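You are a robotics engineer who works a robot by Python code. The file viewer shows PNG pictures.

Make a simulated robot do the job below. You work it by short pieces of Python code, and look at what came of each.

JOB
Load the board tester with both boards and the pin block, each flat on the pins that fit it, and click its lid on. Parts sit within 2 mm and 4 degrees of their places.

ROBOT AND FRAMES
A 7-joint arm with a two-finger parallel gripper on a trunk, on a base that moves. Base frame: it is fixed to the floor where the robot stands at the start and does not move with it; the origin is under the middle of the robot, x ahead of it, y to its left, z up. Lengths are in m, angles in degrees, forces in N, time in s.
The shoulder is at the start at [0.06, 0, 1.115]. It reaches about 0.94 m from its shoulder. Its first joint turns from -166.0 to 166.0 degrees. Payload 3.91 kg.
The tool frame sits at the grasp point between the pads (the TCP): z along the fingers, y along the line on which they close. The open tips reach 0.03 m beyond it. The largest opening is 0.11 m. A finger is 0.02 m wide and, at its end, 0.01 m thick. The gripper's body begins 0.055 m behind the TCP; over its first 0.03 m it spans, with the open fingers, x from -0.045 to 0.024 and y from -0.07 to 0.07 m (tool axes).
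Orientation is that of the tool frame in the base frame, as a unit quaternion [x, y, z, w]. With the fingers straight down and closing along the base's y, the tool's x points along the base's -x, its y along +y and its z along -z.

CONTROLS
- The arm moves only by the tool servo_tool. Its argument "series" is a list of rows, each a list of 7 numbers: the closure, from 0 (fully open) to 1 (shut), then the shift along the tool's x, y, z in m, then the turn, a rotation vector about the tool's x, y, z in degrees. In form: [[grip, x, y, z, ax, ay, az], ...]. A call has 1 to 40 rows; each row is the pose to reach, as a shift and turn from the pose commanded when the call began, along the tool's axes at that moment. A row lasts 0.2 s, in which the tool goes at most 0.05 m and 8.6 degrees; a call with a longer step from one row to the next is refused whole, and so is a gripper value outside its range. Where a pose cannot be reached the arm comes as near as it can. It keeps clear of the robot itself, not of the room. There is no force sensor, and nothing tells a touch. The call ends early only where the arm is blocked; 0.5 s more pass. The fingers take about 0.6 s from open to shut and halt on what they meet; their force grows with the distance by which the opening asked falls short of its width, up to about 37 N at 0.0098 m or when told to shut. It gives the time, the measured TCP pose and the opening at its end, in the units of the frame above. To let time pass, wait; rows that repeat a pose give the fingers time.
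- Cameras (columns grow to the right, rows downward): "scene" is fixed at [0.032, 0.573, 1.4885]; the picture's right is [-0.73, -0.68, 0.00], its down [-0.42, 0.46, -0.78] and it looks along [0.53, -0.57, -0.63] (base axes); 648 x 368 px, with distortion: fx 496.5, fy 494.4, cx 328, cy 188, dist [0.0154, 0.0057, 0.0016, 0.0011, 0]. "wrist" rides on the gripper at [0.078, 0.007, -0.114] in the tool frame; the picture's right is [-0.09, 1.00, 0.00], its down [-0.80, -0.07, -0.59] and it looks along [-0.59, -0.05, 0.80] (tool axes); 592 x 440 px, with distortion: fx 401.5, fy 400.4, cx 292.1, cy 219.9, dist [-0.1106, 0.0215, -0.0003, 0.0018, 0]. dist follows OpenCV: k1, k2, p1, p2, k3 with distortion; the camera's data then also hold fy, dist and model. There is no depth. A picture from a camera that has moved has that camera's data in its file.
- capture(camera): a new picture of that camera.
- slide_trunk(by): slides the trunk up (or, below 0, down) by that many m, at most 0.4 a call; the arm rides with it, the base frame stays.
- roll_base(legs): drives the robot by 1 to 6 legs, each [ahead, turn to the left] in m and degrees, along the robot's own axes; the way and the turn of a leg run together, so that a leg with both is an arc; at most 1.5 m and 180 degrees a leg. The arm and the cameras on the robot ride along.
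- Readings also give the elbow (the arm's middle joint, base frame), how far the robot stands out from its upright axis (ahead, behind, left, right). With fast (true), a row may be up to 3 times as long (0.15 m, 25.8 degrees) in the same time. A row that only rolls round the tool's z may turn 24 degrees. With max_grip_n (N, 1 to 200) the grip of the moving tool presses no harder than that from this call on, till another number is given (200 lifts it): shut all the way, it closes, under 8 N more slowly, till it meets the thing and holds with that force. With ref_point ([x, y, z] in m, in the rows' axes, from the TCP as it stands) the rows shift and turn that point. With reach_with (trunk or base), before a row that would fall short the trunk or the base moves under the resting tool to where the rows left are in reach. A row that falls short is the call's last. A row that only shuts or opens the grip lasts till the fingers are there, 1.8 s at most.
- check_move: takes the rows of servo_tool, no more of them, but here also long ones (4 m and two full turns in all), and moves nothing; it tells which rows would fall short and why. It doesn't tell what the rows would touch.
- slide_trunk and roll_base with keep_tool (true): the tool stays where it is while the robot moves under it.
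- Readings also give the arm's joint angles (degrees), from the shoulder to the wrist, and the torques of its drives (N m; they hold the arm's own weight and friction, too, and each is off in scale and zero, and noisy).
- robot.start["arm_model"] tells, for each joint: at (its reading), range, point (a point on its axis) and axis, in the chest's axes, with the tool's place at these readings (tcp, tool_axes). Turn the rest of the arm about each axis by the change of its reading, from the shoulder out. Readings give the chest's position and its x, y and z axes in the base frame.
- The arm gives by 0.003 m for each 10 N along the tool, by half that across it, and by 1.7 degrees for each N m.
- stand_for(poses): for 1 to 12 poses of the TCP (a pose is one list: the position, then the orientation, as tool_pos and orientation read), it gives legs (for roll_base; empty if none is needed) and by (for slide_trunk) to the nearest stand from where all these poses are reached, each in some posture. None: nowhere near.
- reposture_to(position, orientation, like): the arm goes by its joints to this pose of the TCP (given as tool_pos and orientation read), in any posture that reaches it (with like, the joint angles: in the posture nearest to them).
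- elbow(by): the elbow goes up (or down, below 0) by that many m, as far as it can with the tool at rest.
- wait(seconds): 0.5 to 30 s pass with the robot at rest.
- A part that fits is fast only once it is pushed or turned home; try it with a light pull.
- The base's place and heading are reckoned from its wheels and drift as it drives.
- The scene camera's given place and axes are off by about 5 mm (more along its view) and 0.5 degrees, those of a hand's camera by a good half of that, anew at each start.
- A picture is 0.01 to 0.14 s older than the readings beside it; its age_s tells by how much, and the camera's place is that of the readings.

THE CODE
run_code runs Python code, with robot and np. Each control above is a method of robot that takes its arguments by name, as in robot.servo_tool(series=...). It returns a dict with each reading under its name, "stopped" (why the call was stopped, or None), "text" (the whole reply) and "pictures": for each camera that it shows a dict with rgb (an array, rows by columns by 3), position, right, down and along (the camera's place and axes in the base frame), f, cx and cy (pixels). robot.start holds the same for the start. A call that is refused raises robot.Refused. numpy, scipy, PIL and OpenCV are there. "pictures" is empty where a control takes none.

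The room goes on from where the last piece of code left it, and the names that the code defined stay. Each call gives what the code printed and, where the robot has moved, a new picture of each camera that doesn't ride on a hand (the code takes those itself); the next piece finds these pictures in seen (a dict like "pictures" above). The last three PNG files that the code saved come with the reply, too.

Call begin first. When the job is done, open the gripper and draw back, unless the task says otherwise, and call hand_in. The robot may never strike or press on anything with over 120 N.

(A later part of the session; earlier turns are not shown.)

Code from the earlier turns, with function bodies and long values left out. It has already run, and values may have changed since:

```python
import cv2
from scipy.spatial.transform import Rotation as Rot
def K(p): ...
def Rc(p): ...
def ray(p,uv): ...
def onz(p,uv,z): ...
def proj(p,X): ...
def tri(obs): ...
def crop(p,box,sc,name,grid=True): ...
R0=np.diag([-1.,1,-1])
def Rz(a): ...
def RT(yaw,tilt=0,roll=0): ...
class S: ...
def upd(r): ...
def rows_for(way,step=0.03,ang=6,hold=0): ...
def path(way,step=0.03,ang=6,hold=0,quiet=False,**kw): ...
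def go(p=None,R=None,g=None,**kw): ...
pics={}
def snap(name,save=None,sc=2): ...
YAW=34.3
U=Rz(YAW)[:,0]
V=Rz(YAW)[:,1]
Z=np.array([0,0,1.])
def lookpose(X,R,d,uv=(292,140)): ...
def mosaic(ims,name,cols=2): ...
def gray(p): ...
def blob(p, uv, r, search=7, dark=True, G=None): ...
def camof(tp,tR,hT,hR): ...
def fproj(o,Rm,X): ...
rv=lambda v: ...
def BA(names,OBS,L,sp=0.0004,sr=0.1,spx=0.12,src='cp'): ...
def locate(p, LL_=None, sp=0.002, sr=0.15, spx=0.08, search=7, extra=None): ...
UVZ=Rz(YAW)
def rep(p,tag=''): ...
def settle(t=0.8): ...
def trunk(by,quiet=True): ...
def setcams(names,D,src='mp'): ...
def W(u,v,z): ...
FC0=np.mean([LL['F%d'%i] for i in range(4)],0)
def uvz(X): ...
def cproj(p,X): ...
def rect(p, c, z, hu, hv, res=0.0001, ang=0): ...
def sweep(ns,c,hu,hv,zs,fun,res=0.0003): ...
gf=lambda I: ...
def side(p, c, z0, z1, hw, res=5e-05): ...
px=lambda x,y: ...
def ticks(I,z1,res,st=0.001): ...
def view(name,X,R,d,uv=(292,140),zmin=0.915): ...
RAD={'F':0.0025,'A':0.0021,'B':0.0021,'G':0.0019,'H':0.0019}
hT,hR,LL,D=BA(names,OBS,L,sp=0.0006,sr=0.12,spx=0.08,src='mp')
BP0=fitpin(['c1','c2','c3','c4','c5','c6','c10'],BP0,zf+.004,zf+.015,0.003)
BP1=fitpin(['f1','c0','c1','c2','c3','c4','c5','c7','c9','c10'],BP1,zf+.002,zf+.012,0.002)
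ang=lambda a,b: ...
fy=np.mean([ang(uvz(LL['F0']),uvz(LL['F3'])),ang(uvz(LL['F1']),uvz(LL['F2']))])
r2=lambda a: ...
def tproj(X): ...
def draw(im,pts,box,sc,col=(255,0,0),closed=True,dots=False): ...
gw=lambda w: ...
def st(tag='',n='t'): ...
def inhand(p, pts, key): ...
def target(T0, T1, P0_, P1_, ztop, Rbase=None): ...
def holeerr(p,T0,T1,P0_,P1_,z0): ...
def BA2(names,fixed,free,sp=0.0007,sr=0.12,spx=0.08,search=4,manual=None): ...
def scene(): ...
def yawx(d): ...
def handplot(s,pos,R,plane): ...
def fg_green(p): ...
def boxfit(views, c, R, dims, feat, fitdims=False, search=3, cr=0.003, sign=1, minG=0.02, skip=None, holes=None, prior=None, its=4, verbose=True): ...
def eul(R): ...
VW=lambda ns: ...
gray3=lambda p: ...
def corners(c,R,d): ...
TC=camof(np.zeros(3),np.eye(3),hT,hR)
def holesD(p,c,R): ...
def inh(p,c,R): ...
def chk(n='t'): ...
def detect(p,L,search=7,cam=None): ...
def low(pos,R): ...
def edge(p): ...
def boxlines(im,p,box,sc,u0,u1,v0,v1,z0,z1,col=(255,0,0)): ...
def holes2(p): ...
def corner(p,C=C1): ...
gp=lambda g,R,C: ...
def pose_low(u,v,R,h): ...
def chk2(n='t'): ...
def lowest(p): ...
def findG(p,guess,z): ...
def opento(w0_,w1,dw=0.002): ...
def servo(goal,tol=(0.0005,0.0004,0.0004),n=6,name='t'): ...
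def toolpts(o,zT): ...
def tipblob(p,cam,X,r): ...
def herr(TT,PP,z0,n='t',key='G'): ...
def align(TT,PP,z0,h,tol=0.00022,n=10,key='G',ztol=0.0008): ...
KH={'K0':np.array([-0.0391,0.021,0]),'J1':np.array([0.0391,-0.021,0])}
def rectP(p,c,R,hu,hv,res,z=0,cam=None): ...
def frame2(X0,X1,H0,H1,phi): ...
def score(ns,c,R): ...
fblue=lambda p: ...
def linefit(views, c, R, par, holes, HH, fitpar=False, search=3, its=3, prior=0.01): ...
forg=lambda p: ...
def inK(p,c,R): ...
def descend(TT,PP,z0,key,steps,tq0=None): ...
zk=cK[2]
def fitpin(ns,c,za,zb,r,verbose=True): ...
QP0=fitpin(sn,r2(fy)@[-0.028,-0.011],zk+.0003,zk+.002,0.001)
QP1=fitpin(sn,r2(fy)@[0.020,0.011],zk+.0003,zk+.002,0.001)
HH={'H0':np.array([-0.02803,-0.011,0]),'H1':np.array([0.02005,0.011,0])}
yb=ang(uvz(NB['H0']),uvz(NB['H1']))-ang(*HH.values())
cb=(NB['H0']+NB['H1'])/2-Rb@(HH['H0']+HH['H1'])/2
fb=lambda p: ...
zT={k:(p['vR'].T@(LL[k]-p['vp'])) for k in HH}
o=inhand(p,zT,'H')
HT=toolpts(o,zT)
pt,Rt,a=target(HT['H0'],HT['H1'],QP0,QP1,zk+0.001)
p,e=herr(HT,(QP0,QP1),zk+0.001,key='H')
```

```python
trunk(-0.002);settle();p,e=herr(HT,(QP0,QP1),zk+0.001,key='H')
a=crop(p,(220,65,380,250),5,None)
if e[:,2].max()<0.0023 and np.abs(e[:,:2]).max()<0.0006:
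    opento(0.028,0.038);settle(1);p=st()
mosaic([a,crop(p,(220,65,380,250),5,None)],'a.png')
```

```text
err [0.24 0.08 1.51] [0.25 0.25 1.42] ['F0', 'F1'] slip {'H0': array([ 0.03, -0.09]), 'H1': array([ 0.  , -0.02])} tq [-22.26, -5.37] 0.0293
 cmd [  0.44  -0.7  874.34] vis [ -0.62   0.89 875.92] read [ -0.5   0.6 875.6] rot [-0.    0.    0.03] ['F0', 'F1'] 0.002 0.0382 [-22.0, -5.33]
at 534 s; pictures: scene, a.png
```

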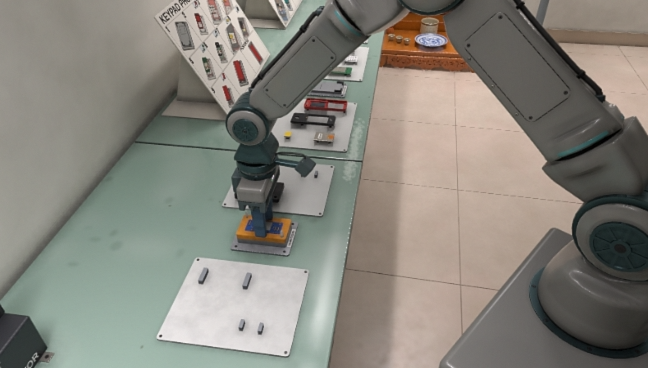

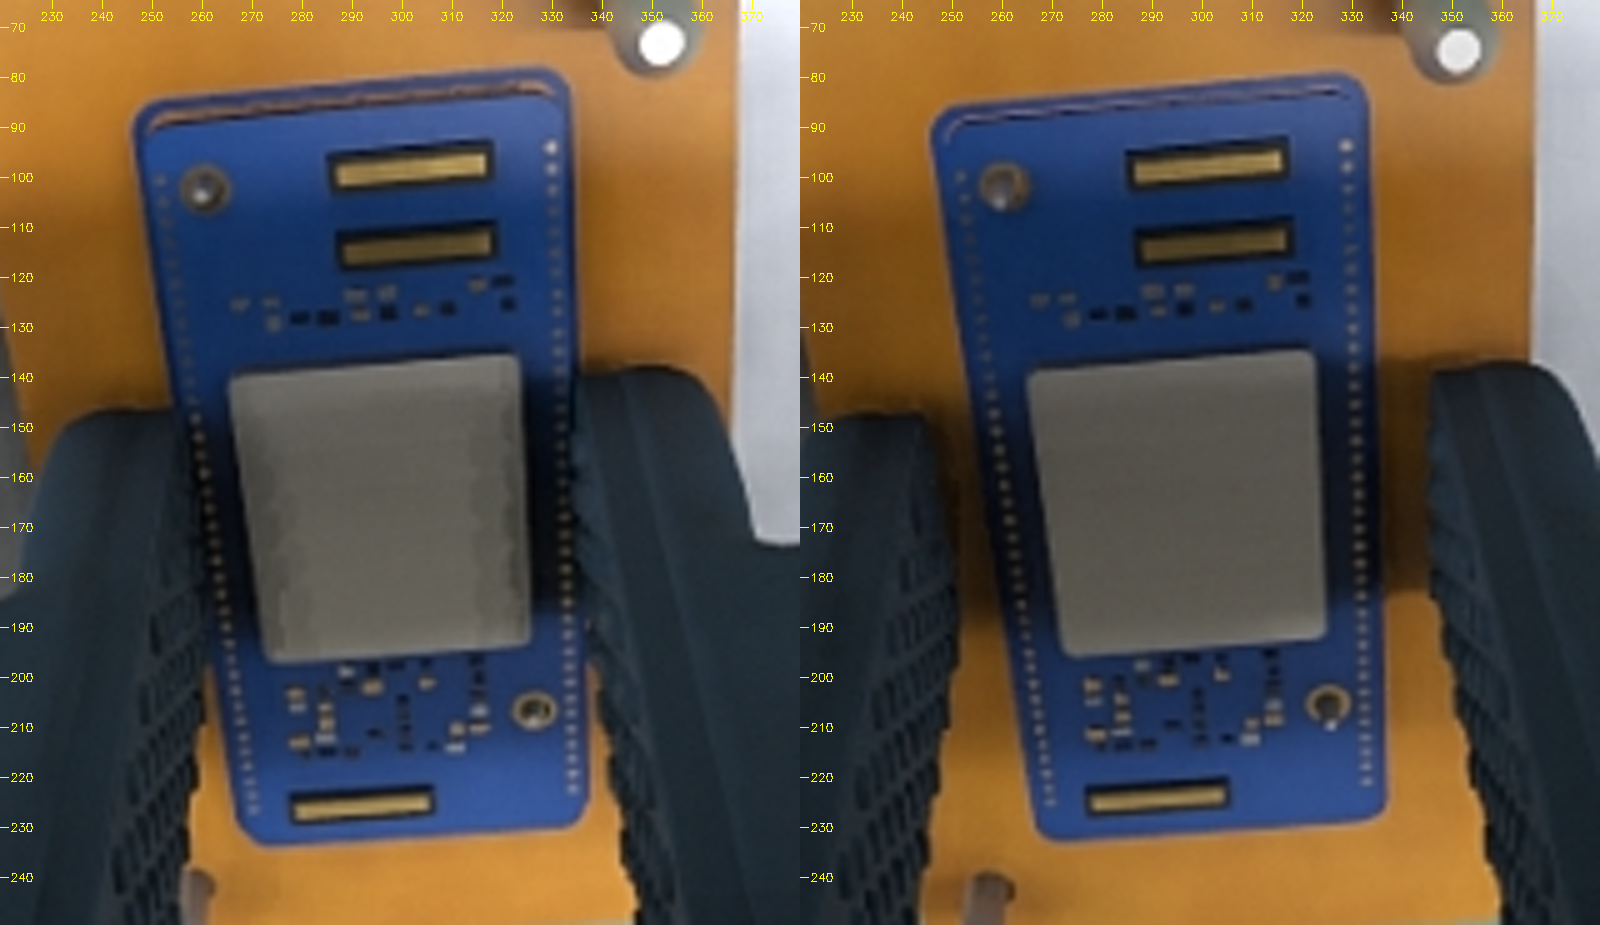

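```python
go(S.cp+Z*0.045,step=0.008,quiet=True);go(g=0,hold=2,quiet=True)
vn=[]
for i,(dy,t,d,uv) in enumerate([(0,-30,0.22,(292,130)),(50,-25,0.22,(292,130)),(-50,-25,0.22,(292,130))]):
    p=view('v%d'%i,W(0,0,zk),RT(YAW+dy,t),d,uv,zmin=0.92);locate(p);vn.append('v%d'%i)
for uu in(-0.027,0,0.027):
    print(uu,[round((sweep(ns,c_,0.005,0.011,np.arange(z_-0.001,z_+0.005,0.00025),lambda I:I.sum(2),res=0.0002)[0]-z_)*1e3,2) for ns,c_,z_ in((vn,(uu,0),zk),(['k2','k9','k10','k11'],uvz(cb)[:2]+r2(yb)@[uu,0],cb[2]-0.001))])
mosaic([crop(pics[n],(200,50,390,210),3,None,False) for n in vn],'b.png',3)
wn=[]
LC=W(0.041,-0.113,0.842)
for i,(dy,t,d,uv) in enumerate([(-35,-15,0.24,(260,130)),(0,0,0.22,(250,130)),(35,-10,0.24,(250,130)),(0,-25,0.24,(250,130))]):
    p=view('w%d'%i,LC,RT(YAW+dy,t),d,uv,zmin=0.925);rep(locate(p));wn.append('w%d'%i)
RAD.update(M=0.0033,N=0.0023)
l1=pics['l1']['cam']
fr={'M0':onz(l1,(329.7,63),0.842)[0],'N1':onz(l1,(262.7,201),0.842)[0]}
O={}
for n in wn+['l1','a1','a3','a4','a6','d1','d2','d3','e5']:
    p=pics[n];G=np.log(gray(p)+8)*100;o={}
    for k in fr:
        uv=cproj(p,fr[k])[0];r=401*RAD[k[0]]/np.linalg.norm(fr[k]-p['cam']['position'])
        try:b=blob(p,uv,r,4,G=G)
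        except Exception: b=None
        if b and b['res']<0.25 and b['con']>40 and .75<b['b']/r<1.3:o[k]=b['c']
    O[n]=o
NL={}
for k in fr:
    NL[k],res=tri([(pics[n]['cam'],O[n][k]) for n in O if k in O[n]]);print(k,uvz(NL[k])*1e3,[n for n in O if k in O[n]],res)
print(np.linalg.norm(NL['M0']-NL['N1']))
cl,Rl=frame2(NL['M0'],NL['N1'],*KH.values(),0);print(eul(Rl))
cl2,Rl2,LD=boxfit(VW(wn+['l1','a1','a3','a4','a6']),cl,Rl,(0.094,0.056,0.009),lambda p:-np.log(gray(p)+30),True,cr=0.005);print(uvz(cl2)*1e3,eul(Rl2))
mosaic([rectP(pics[n],cl2,Rl2,0.06,0.04,0.0002)*2 if 0 else cv2.convertScaleAbs(rectP(pics[n],cl2,Rl2,0.06,0.04,0.0002),alpha=1.8) for n in wn],'a.png',4)
```

```text
-0.027 [np.float64(1.47), np.float64(1.73)]
0 [np.float64(2.93), np.float64(3.03)]
0.027 [np.float64(1.31), np.float64(1.42)]
 vis-cmd uvz [2.34 2.09 0.94] read-cmd [2.66 1.99 1.23] rot [ 0.08 -0.09  0.1 ] ['F3', 'A0', 'A1'] 0.029
 vis-cmd uvz [-0.31  0.33  1.44] read-cmd [-0.95  1.48  0.98] rot [ 0.    0.01 -0.08] ['F3', 'A1'] 0.008
 vis-cmd uvz [-1.66  1.14  2.54] read-cmd [-0.48  1.44  3.06] rot [-0.05 -0.16 -0.11] ['F0', 'F1', 'F3', 'A1'] 0.032
 vis-cmd uvz [-1.    0.69  3.75] read-cmd [-1.68  1.66  3.16] rot [-0.05  0.05 -0.11] ['F3', 'A0', 'A1'] 0.043
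M0 [  0.2574 -94.1739 841.5045] ['w0', 'w3', 'a1', 'a4', 'd1', 'd3', 'e5'] [array([ 0.17, -0.31]), array([ 0.42, -0.03]), array([-0.06, -0.04]), array([-0.32,  0.46]), array([-0., -0.]), array([0.14, 0.07]), array([ 0.23, -0.13])]
N1 [  78.0197 -136.8956  841.4464] ['w0', 'w1', 'w2', 'w3', 'l1', 'a3', 'a4', 'a6', 'd2', 'd3'] [array([ 0.11, -0.15]), array([ 0.11, -0.26]), array([-0.26,  0.53]), array([ 0.21, -0.09]), array([-0. , -0.1]), array([ 0.05, -0.13]), array([-0.28,  0.31]), array([-0.1 ,  0.06]), array([-0.19, -0.05]), array([-0.01, -0.04])]
0.0887250726510672
[-0.54  0.03  0.02]
n 650 med 0.199 dims [94.12 55.82  9.  ]
[  39.1076 -115.566   841.5326] [-0.47  0.24 -0.09]
at 554 s; pictures: scene, b.png, a.png
```

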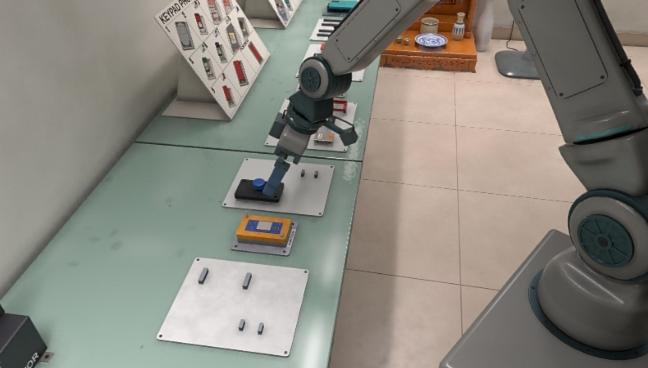

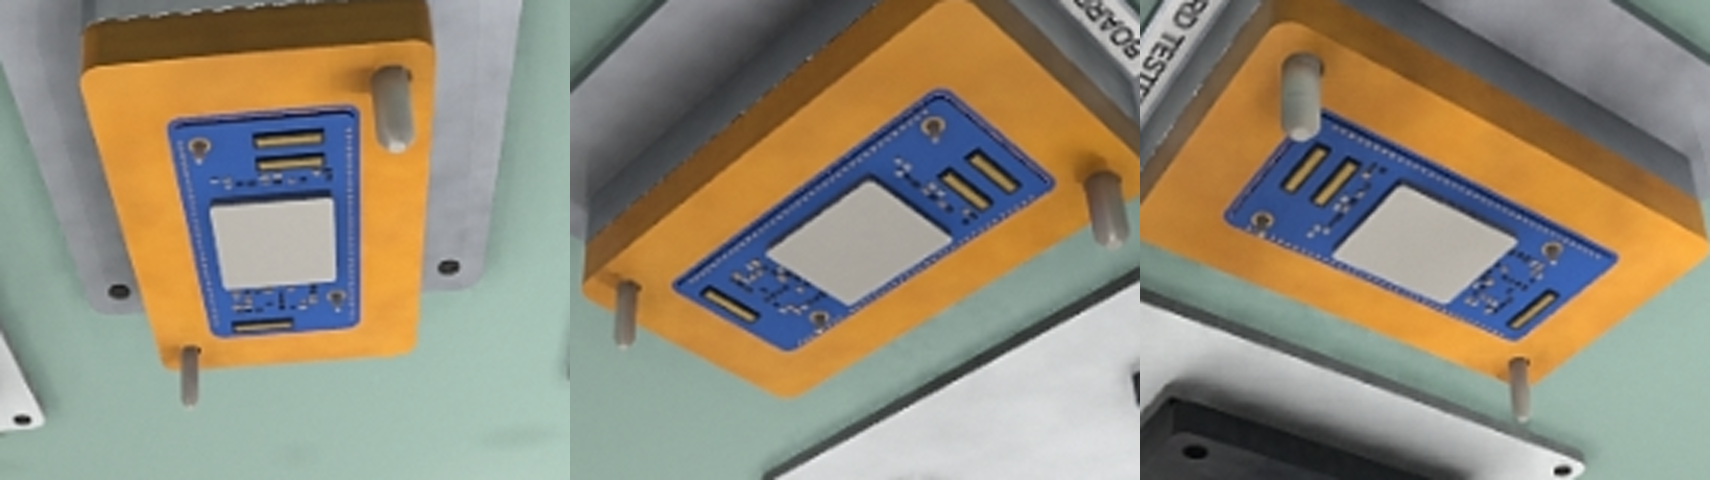

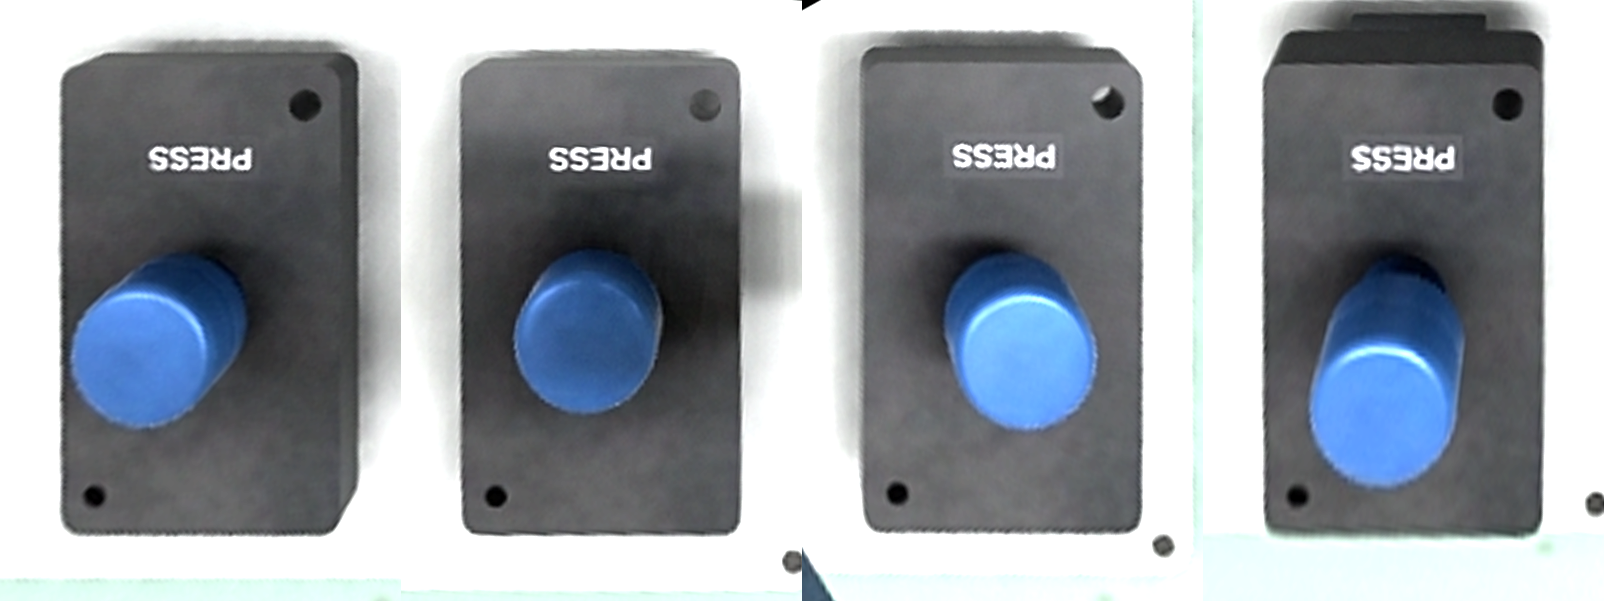

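```python
cl=(NL['M0']+NL['N1'])/2;Rl=Rz(YAW-0.52);LH={'M0':KH['K0'],'N1':KH['J1']}
_det=detect
def detect(p,L,search=7,cam=None):
    o=_det(p,{k:v for k,v in L.items() if k[0] not in 'MN'},search,cam);cam=cam or p
    for k in L:
        if k[0] in 'MN':
            r=401*RAD[k[0]]/np.linalg.norm(L[k]-cam['position'])
            try:b=blob(p,proj(cam,L[k])[0],r,4,G=np.log(gray(p)+8)*100)
            except Exception: b=None
            if b and b['res']<0.3 and b['con']>30 and .75<b['b']/r<1.3:o[k]=b['c']
    return o
LL.update(NL)
RLid=Rl@R0;PLd=cl+Z*(0.0306-0.006)
go(PLd+Z*0.05,RLid,g=gw(0.068),quiet=True);settle();p=st()
go(PLd+Z*0.010-(p['vp']-p['cp']),step=0.01,quiet=True);settle();p=st()
go(PLd-(p['vp']-p['cp']),step=0.004,quiet=True);settle()
p=servo(PLd,(0.001,0.0007,0.0007),name='x0');print(uvz(PLd)*1e3)
ch=p['vR'].T@(cl-p['vp']);Rh=p['vR'].T@Rl
for k in NL: LL.pop(k)
def inL(p,c,R):
    h=detect(p,{k:c+R@LH[k] for k in LH},4,TC)
    c,R,_=boxfit([(TC,p)],c,R,LD,lambda p:-np.log(gray(p)+30),cr=0.005,skip=lambda P,N:(np.abs(N[:,1])>0)&(P[:,0]>-0.013),holes=[[(LH[k],h[k]) for k in h]],prior=np.array([0,0,1000,200,200,0,1,1]),verbose=False)
    print('  in hand',np.round(c*1e3,2),np.round(Rot.from_matrix(R@R0).as_rotvec(degrees=True),2),h);return c,R
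print(ch*1e3);inL(p,ch,Rh)
go(g=gw(0.060),hold=2,quiet=True,max_grip_n=8);settle(0.5)
go(g=1,hold=3,quiet=True,max_grip_n=8);settle(0.5)
go(g=1,hold=2,quiet=True,max_grip_n=18);settle(0.8)
p=st();inL(p,ch,Rh)
go(S.cp+Z*0.008,step=0.003,quiet=True);settle(1.5);p=st(n='x1');c2,R2=inL(p,ch,Rh)
crop(p,(150,0,450,290),3.5,'a.png');
```

```text
cmd [  39.14 -115.53  916.08] vis [  38.12 -114.11  917.22] read [  39.4 -113.9  916.2] rot [-0.1  -0.09  0.06] ['F3', 'A0', 'A1', 'N1'] 0.048 0.0738 [-25.37, -6.52]
 cmd [  40.16 -116.96  874.93] vis [  39.74 -115.    877.66] read [  39.9 -115.1  878.2] rot [-0.08  0.02  0.09] ['F3', 'A0', 'A1', 'N1'] 0.055 0.0678 [-25.28, -6.51]
 cmd [  39.56 -117.5   863.35] vis [  39.52 -115.84  864.66] read [  39.1 -115.8  864.6] rot [-0.1   0.09  0.05] ['F3', 'A0', 'A1', 'N1'] 0.035 0.0678 [-25.77, -6.57]
 cmd [  39.22 -117.22  864.62] vis [  38.23 -115.9   865.88] read [  37.  -116.5  866. ] rot [-0.11  0.07  0.02] ['F3', 'A0', 'A1', 'N1'] 0.019 0.0678 [-25.13, -6.32]
[  39.1385 -115.5347  866.0754]
[-0.94    0.4215 24.3991]
  in hand [-0.23  0.51 23.94] [-0.07 -0.2  -0.03] {'N1': array([259.2233, 251.2338])}
 cmd [  39.22 -117.22  864.62] vis [  38.69 -115.79  866.45] read [  38.9 -116.1  866.1] rot [-0.1   0.1   0.05] ['F3', 'A0', 'A1'] 0.02 0.0555 [-25.0, -6.45]
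  in hand [ 0.28 -0.16 24.45] [-0.05 -0.34 -0.06] {'N1': array([257.7003, 249.9877])}
 cmd [  39.22 -117.22  872.62] vis [  39.08 -115.68  873.95] read [  40.5 -115.4  874.4] rot [-0.1   0.04  0.04] ['F3', 'A0', 'A1'] 0.008 0.0555 [-25.73, -6.59]
  in hand [-0.52 -0.21 24.8 ] [0.17 0.19 0.07] {'N1': array([257.7042, 249.9819])}
at 570 s; pictures: scene, a.png
```

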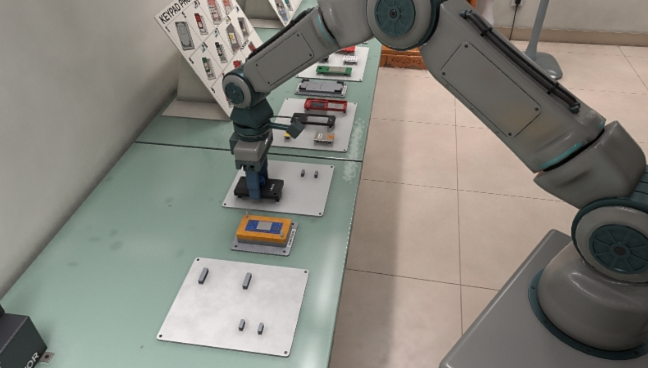

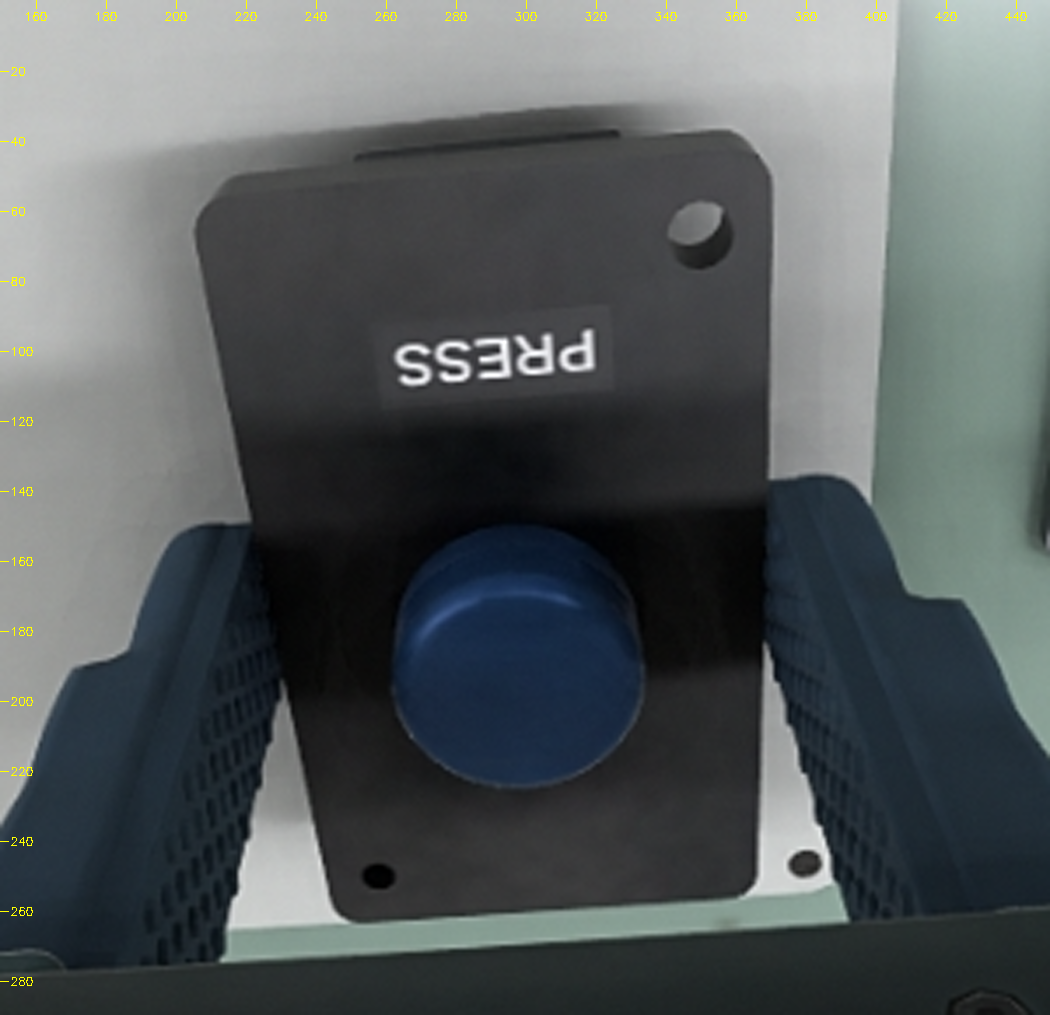

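```python
p=pics['x1']
G=gray(p);bg=np.median(G[80:86,335:360]);Gd=np.minimum(np.abs(G-bg),14)
b=blob(p,(349.75,66.8),9.6,2,dark=False,G=Gd);print(b)
o={'M0':np.array([349.75,66.8]) if abs(b['c']-[349.75,66.8]).max()>0.6 else b['c'],'N1':np.array([257.70,249.98])}
for z in(0.024,0.0245,0.025):
    T={k:onz(TC,o[k],z)[0] for k in o};print(z,T,np.linalg.norm(T['M0']-T['N1']))
LT={k:onz(TC,o[k],0.0246)[0] for k in o}
zl=zk+0.009
pt,Rt,a=target(LT['M0'],LT['N1'],BP0,BP1,zl);print(uvz(pt),a)
zc=0.904
path([(np.r_[S.cp[:2],zc],S.cR,1),(np.r_[pt[:2],zc]-V*0.0015,Rt,1)],step=0.008,ang=3,quiet=True);settle()
p,e=align(LT,(BP0,BP1),zl,0.0170,tol=0.00035,n=14,key='M',ztol=0.001)
crop(p,(150,0,450,290),3.5,'a.png');
```

```text
{'c': array([349.7307,  66.656 ]), 'a': 9.173189163208008, 'b': 10.047745704650879, 'res': np.float64(0.6603162772881298), 'con': np.float64(11.306891879690397)}
0.024 {'M0': array([0.0389, 0.0207, 0.024 ]), 'N1': array([-0.0389, -0.0211,  0.024 ])} 0.08828162029556506
0.0245 {'M0': array([0.0387, 0.0208, 0.0245]), 'N1': array([-0.0393, -0.0212,  0.0245])} 0.08860214928660964
0.025 {'M0': array([0.0386, 0.0208, 0.025 ]), 'N1': array([-0.0397, -0.0213,  0.025 ])} 0.0889226782776542
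[-0.0004  0.0002  0.8792] -0.418426909092247
err [-0.61  0.69 27.25] [-0.68  0.69 27.25] ['F0', 'F1'] slip {'N1': array([-0.  ,  0.01])} tq [-22.07, -6.02] 0.0555
err [-0.33  0.65 17.67] [-0.39  0.66 17.67] ['F0', 'F1'] slip {'N1': array([ 0.03, -0.01])} tq [-22.48, -6.21] 0.0555
err [ 0.01 -0.33 17.27] [-0.07 -0.34 17.26] ['F0', 'F1'] slip {'N1': array([ 0.03, -0.02])} tq [-22.49, -5.89] 0.0555
at 579 s; pictures: scene, a.png
```

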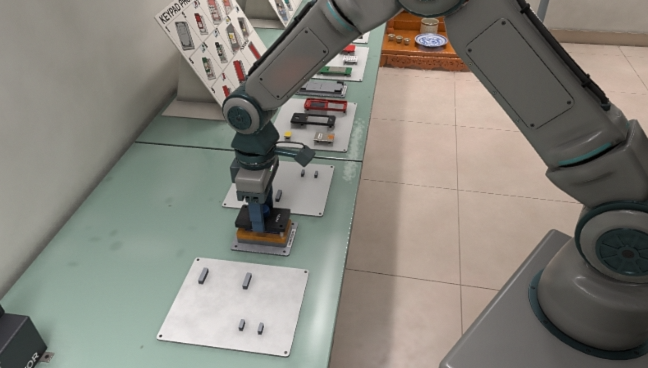

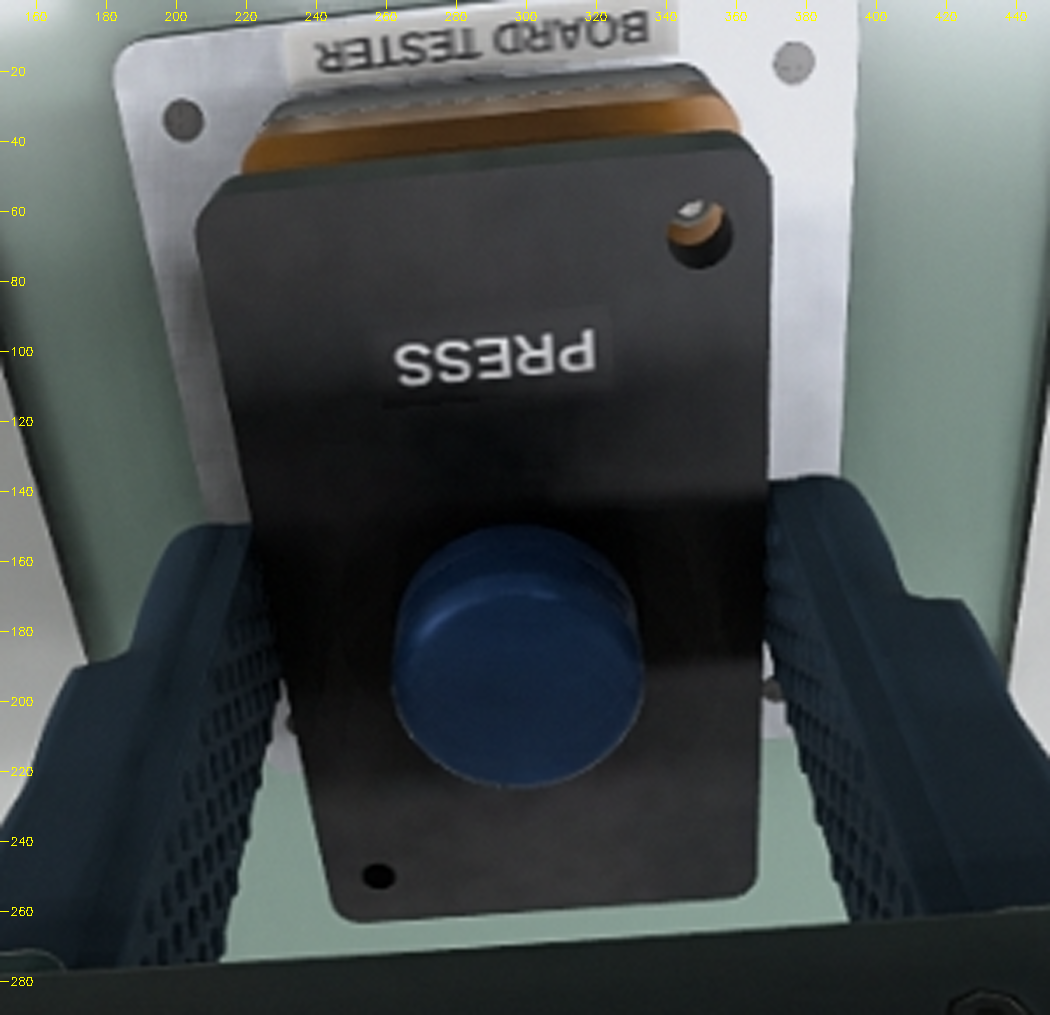

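```python
p,e=descend(LT,(BP0,BP1),zl,'M',[0.004,0.003,0.003,0.002,0.002,0.002,0.002,0.002])
crop(p,(150,0,450,290),3.5,'a.png');
```

```text
err [ 0.15 -0.28 14.01] [ 0.08 -0.29 14.01] ['F0', 'F1'] slip {'N1': array([ 0.  , -0.01])} tq [-21.96, -6.03] 0.0555
err [ 0.05 -0.19 10.37] [-0.04 -0.21 10.36] ['F0', 'F1'] slip {'N1': array([ 0.02, -0.02])} tq [-22.68, -6.53] 0.0555
err [ 0.09 -0.26  7.79] [ 0.02 -0.26  7.78] ['F0', 'F1'] slip {} tq [-22.25, -6.39] 0.0555
err [ 0.09 -0.21  5.51] [ 0.01 -0.24  5.51] ['F0', 'F1'] slip {} tq [-22.2, -6.2] 0.0555
err [ 0.08 -0.18  3.64] [-0.   -0.2   3.64] ['F0', 'F1'] slip {} tq [-22.42, -6.34] 0.0555
err [ 0.1  -0.18  1.29] [ 0.01 -0.21  1.28] ['F0', 'F1'] slip {} tq [-22.28, -5.93] 0.0555
err [ 0.12 -0.14  0.57] [ 0.02 -0.19  0.56] ['F0', 'F1'] slip {} tq [-21.37, -5.95] 0.0555
err [ 0.12 -0.13  0.57] [ 0.02 -0.19  0.56] ['F0', 'F1'] slip {} tq [-18.03, -4.82] 0.0555
resistance
at 588 s; pictures: scene, a.png
```

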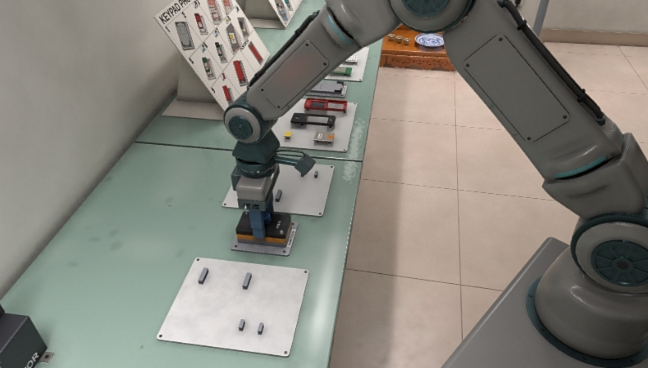

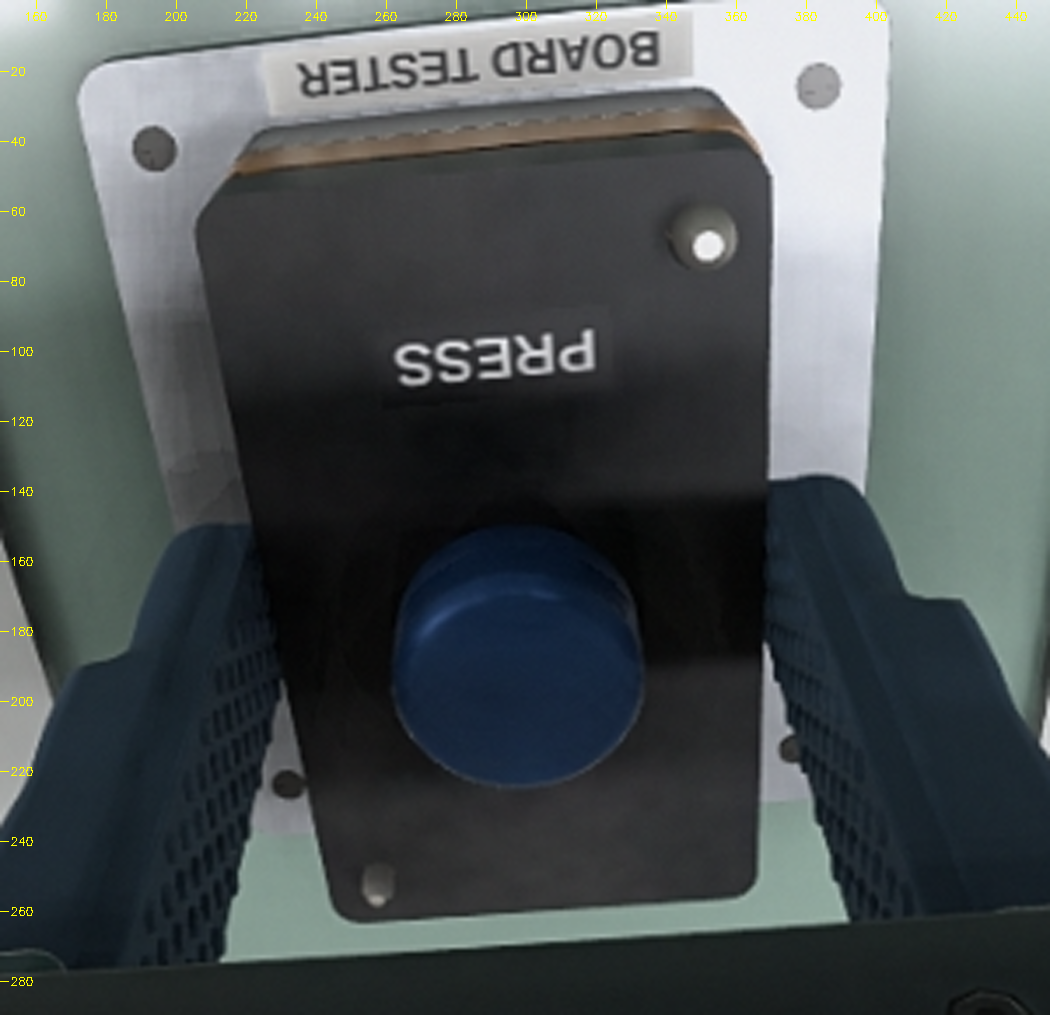

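```python
trunk(0.003);opento(0.054,0.070)
go(S.cp+Z*0.05,step=0.008,quiet=True)
def seam(tag):
    ns=[]
    for i,(dy,t,d,uv) in enumerate([(0,-42,0.22,(292,130)),(50,-30,0.22,(292,130)),(-50,-30,0.22,(292,130)),(0,0,0.22,(292,130))]):
        p=view('%s%d'%(tag,i),W(0,0,zk),RT(YAW+dy,t),d,uv,zmin=0.925);rep(locate(p));ns.append('%s%d'%(tag,i))
    z,q=sweep(ns,(-0.0285,0),0.005,0.013,np.arange(0.852,0.859,0.00025),lambda I:I.sum(2),res=0.0002);print('label z',z,q)
    return ns
go(g=0,hold=2,quiet=True)
yn=seam('y')
z,q=sweep(wn+['l1','a1'],(0.0391-0.0285,-0.1153),0.005,0.013,np.arange(0.838,0.845,0.00025),lambda I:I.sum(2),res=0.0002);print('label z on rests',z,q)
kz,q=sweep(yn,(0,0),0.016,0.016,np.arange(0.866,0.884,0.0005),lambda I:I[...,2]*(I[...,2]>I[...,0]*1.4));print('knob',kz,q)
def face(p,z0=0.822,z1=0.884,u=-0.047):
    vs_=np.arange(0.04,-0.04,-0.0001);zs=np.arange(z1,z0,-0.0001);A,B=np.meshgrid(vs_,zs)
    X=FC0+A[...,None]*(Rz(fy)@V)+u*(Rz(fy)@U)+B[...,None]*Z;m=cproj(p,X).reshape(A.shape+(2,)).astype(np.float32)
    return ticks(cv2.convertScaleAbs(cv2.remap(p['rgb'],m[...,0],m[...,1],cv2.INTER_CUBIC),alpha=1.6),z1,0.0001,0.002)
mosaic([face(pics['y0']),face(pics['y0'],u=0)],'a.png')
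mosaic([crop(pics[n],(190,40,400,240),3,None,False) for n in yn[:3]],'b.png',3)
```

```text
vis-cmd uvz [-0.52  2.19  0.81] read-cmd [-0.29  1.87  0.03] rot [ 0.08 -0.18 -0.15] ['F0', 'F1', 'F2', 'A1', 'B0'] 0.038
 vis-cmd uvz [0.15 2.6  2.79] read-cmd [0.11 3.99 2.74] rot [ 0.1   0.27 -0.1 ] ['F0', 'F1', 'F3', 'A1', 'B0', 'B1'] 0.065
 vis-cmd uvz [-0.01  3.48  2.52] read-cmd [0.21 4.5  1.54] rot [-0.29  0.16  0.  ] ['F0', 'F1', 'F2', 'A0', 'A1', 'A2', 'A3'] 0.103
 vis-cmd uvz [-1.8   2.54  3.22] read-cmd [-2.35  1.81  3.33] rot [-0.15 -0.12 -0.12] ['F0', 'F1', 'F2', 'F3', 'A1', 'B0'] 0.045
label z 0.8547041546554079 0.8809233104846843
label z on rests 0.8417760001559965 0.8245902731968399
code13:23: RuntimeWarning: invalid value encountered in divide
  I=[(i-i.mean())/i.std() for i in I]
knob nan nan
at 607 s; pictures: scene, a.png, b.png
```

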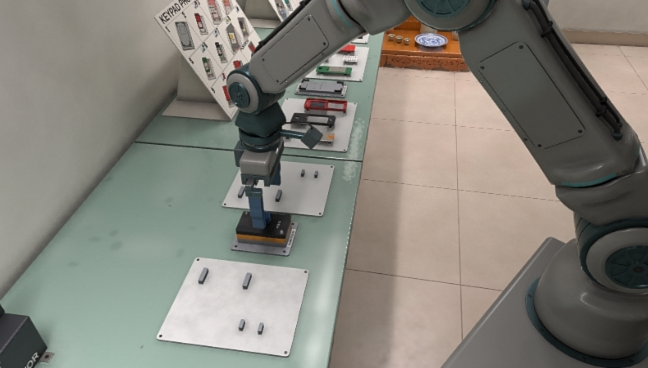

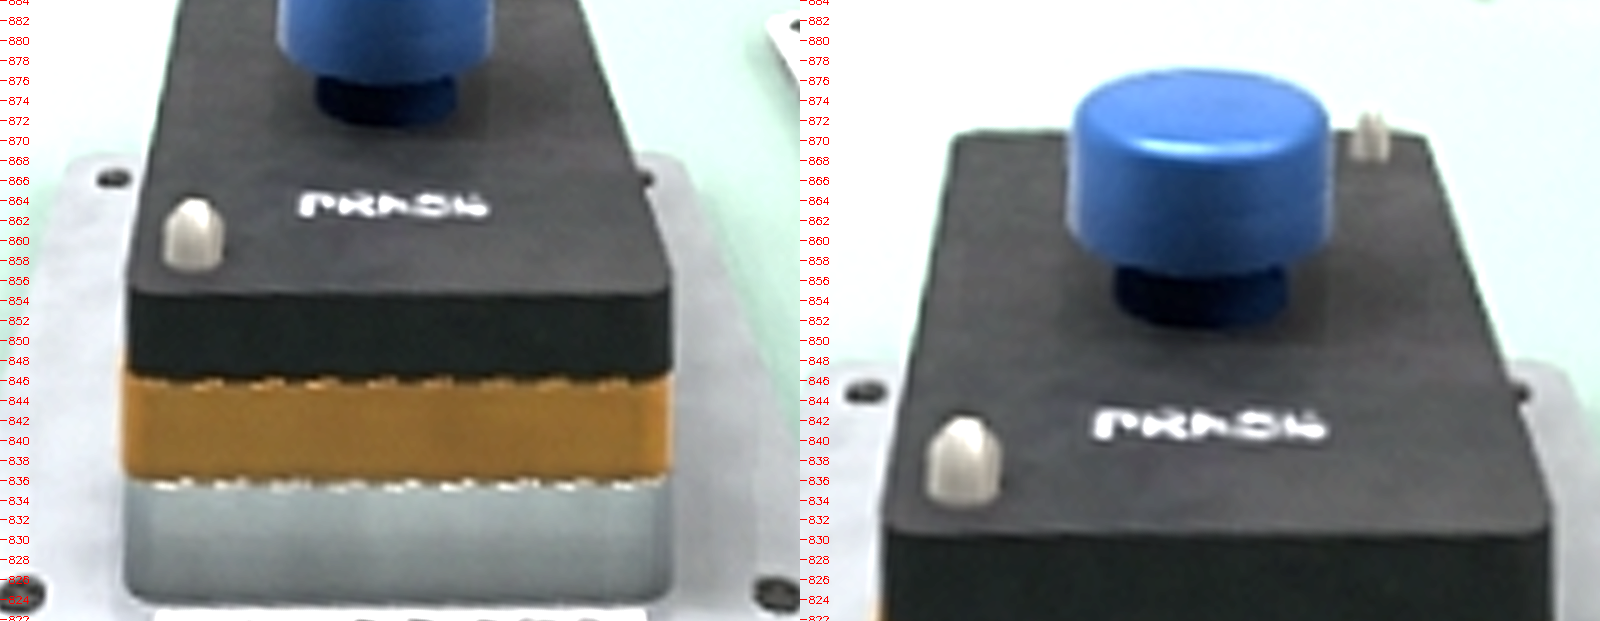

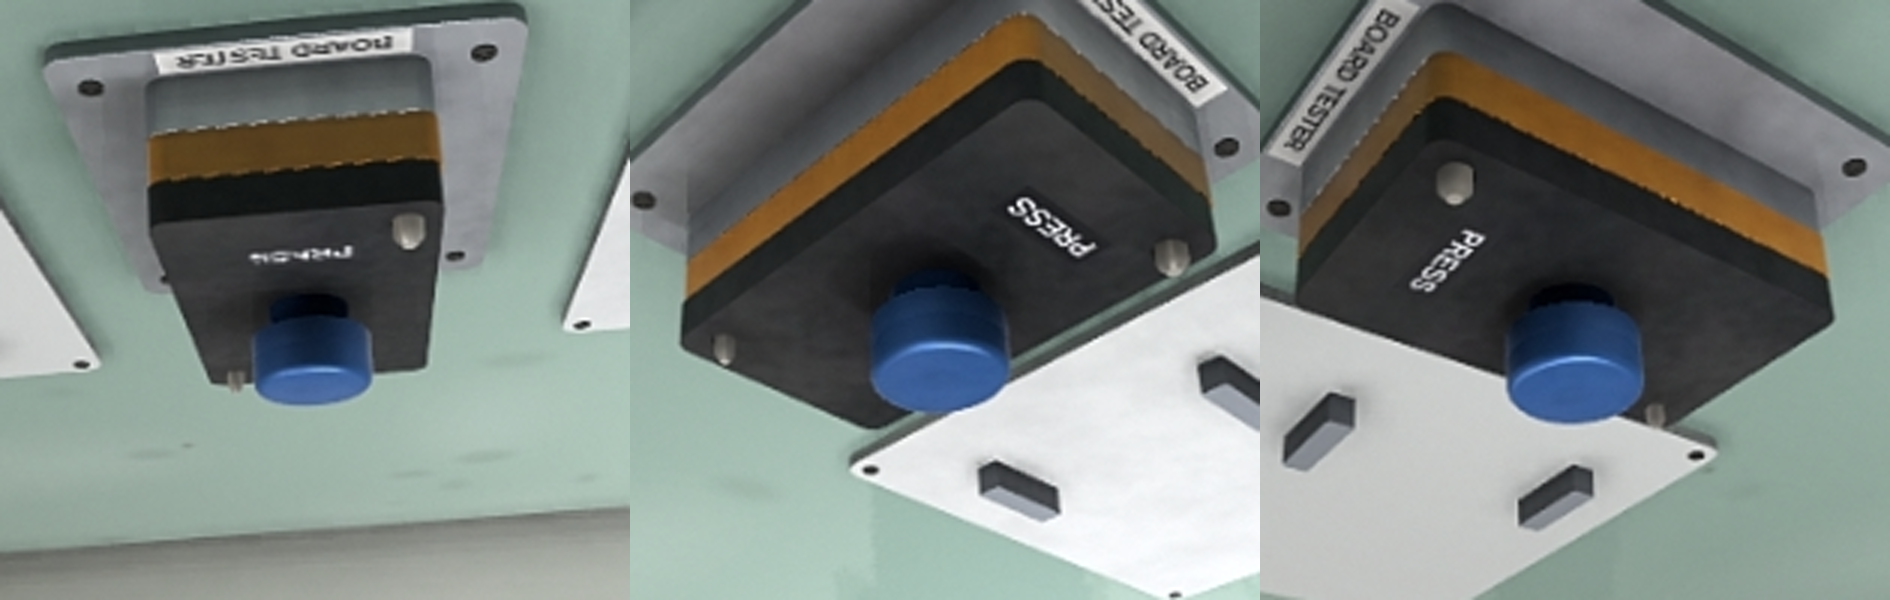

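```python
Rf=RT(YAW+fy)
go(W(0,0,0.925),Rf,quiet=True);go(g=1,hold=3,quiet=True,max_grip_n=20);settle();p=st()
p=servo(W(0,0,0.907),(0.0009,0.0009,0.001))
tq0=S.r['joint torques'][1]
for i in range(8):
    r=trunk(-0.002);settle(0.5);p=st();F=(S.r['joint torques'][1]-tq0)/0.53;print('   F',round(F,1))
    if F>23 or r['stopped']:break
settle(1.0);p=st();crop(p,(150,0,450,290),3,'a.png')
print(S.r['joint torques'])
```

```text
cmd [  0.   0. 925.] vis [ -0.32   2.67 926.57] read [ -0.1   3.1 925.5] rot [-0.27 -0.04 -0.09] ['F0', 'F1', 'F2', 'F3', 'A1', 'B0'] 0.043 0.0 [-20.99, -6.22]
 cmd [  0.   0. 925.] vis [ -0.32   2.66 926.56] read [ -0.1   3.1 925.5] rot [-0.27 -0.04 -0.09] ['F0', 'F1', 'F2', 'F3', 'A1', 'B0'] 0.044 0.0 [-20.99, -6.22]
 cmd [  0.29  -2.4  907.39] vis [ -0.67   0.36 909.7 ] read [ -1.2   1.  910.4] rot [-0.25 -0.02 -0.09] ['F0', 'F1', 'F2', 'F3', 'A1', 'B0'] 0.047 0.0 [-21.37, -5.99]
 cmd [  0.9   -2.72 904.96] vis [  0.45   0.61 907.56] read [  0.2   0.6 907.2] rot [-0.26 -0.02 -0.08] ['F0', 'F1', 'F2', 'F3', 'A1', 'B0'] 0.032 0.0 [-21.2, -6.03]
 cmd [  0.9   -2.72 902.96] vis [  0.61   0.61 905.  ] read [  1.4   1.8 905.7] rot [-0.2   0.   -0.11] ['F0', 'F1', 'F2', 'F3'] 0.029 0.0 [-21.47, -6.18]
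   F -0.5
 cmd [  0.9   -2.72 900.96] vis [  0.66  -0.29 904.06] read [  1.    0.2 903.7] rot [-0.17 -0.06 -0.1 ] ['F0', 'F1', 'F2', 'F3'] 0.024 0.0 [-20.23, -5.4]
   F 1.8
 cmd [  0.9   -2.72 898.96] vis [  0.68  -0.29 904.03] read [  0.9   0.1 903.7] rot [-0.15 -0.07 -0.11] ['F0', 'F1', 'F2', 'F3'] 0.032 0.0 [-17.41, -4.42]
   F 7.2
 cmd [  0.9   -2.72 896.96] vis [  0.62  -0.26 904.  ] read [  0.9   0.1 903.7] rot [-0.15 -0.11 -0.1 ] ['F0', 'F1', 'F2', 'F3'] 0.031 0.0 [-16.25, -3.82]
   F 9.3
 cmd [  0.9   -2.72 894.96] vis [  0.62  -0.26 904.02] read [  0.9   0.1 903.7] rot [-0.16 -0.14 -0.1 ] ['F0', 'F1', 'F2', 'F3'] 0.025 0.0 [-13.79, -2.85]
   F 14.0
 cmd [  0.9   -2.72 892.96] vis [  0.64  -0.26 904.  ] read [  0.9   0.1 903.7] rot [-0.16 -0.14 -0.1 ] ['F0', 'F1', 'F2', 'F3'] 0.027 0.0 [-11.5, -1.77]
   F 18.3
 cmd [  0.9   -2.72 890.96] vis [  0.68  -0.3  904.  ] read [  0.9   0.1 903.7] rot [-0.14 -0.12 -0.09] ['F0', 'F1', 'F2', 'F3'] 0.021 0.0 [-9.2, -0.94]
   F 22.6
 cmd [  0.9   -2.72 888.96] vis [  0.7   -0.25 904.02] read [  0.9   0.1 903.7] rot [-0.18 -0.13 -0.09] ['F0', 'F1', 'F2', 'F3'] 0.029 0.0 [-6.82, 0.16]
   F 27.1
 cmd [  0.9   -2.72 888.96] vis [  0.7   -0.24 904.02] read [  0.9   0.1 903.7] rot [-0.19 -0.14 -0.09] ['F0', 'F1', 'F2', 'F3'] 0.031 0.0 [-6.89, 0.26]
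[-0.02, -6.89, 0.32, 0.26, 0.12, -0.4, -0.04]
at 627 s; pictures: scene, a.png
```

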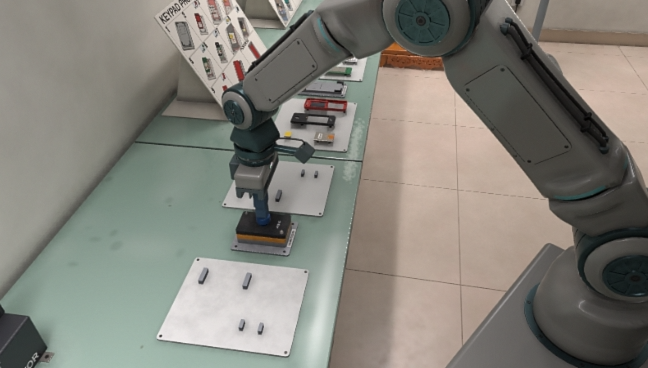

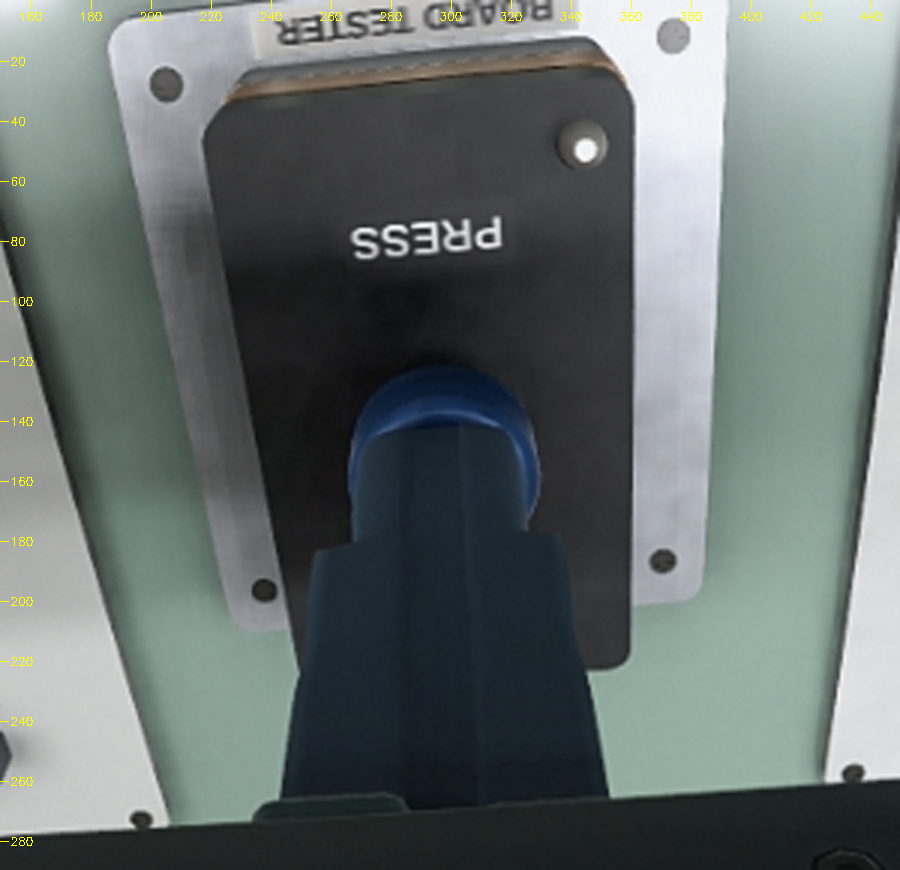

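```python
trunk(0.03);go(g=gw(0.040),hold=3,quiet=True);settle()
p=servo(W(0,0,0.8945),(0.001,0.0006,0.001))
go(g=gw(0.030),hold=2,quiet=True,max_grip_n=8);settle(0.5)
go(g=1,hold=3,quiet=True,max_grip_n=8);settle(1.0);p=st(n='z0')
tq0=np.mean([robot.wait(seconds=0.5)['joint torques'][1] for i in range(3)]);z0=p['vp'][2]
for i in range(3):
    trunk(0.0012);settle(0.6);p=st(n='z1');F=(S.r['joint torques'][1]-tq0)/0.53;print('   F',round(F,1),'rise',round((p['vp'][2]-z0)*1e3,2))
    if F<-3.5 or p['vp'][2]-z0>0.002:break
mosaic([crop(pics[n],(170,0,420,270),3,None) for n in('z0','z1')],'a.png')
```

```text
cmd [  0.9   -2.72 918.96] vis [  0.42  -0.22 921.41] read [  0.1   0.7 922.1] rot [-0.   -0.01 -0.04] ['F0', 'F1'] 0.003 0.0401 [-21.08, -6.04]
 cmd [  0.52  -2.52 894.75] vis [  0.11   0.27 896.65] read [  0.2   0.4 896.4] rot [ 0.01  0.   -0.05] ['F0', 'F1'] 0.003 0.0401 [-21.65, -5.77]
 cmd [  0.42  -2.77 892.81] vis [  0.28   0.33 894.94] read [  0.6   1.  894.8] rot [ 0.    0.   -0.06] ['F0', 'F1'] 0.004 0.0401 [-22.02, -5.95]
 cmd [  0.42  -2.77 892.81] vis [  0.16  -0.08 894.39] read [  0.3  -0.1 894.4] rot [ 0.01  0.   -0.03] ['F0', 'F1'] 0.002 0.0245 [-23.34, -6.89]
 cmd [  0.42  -2.77 894.01] vis [  0.15  -0.07 894.72] read [  0.3  -0.1 894.7] rot [ 0.    0.   -0.02] ['F0', 'F1'] 0.001 0.0245 [-26.15, -8.43]
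   F -5.3 rise 0.33
at 642 s; pictures: scene, a.png
```

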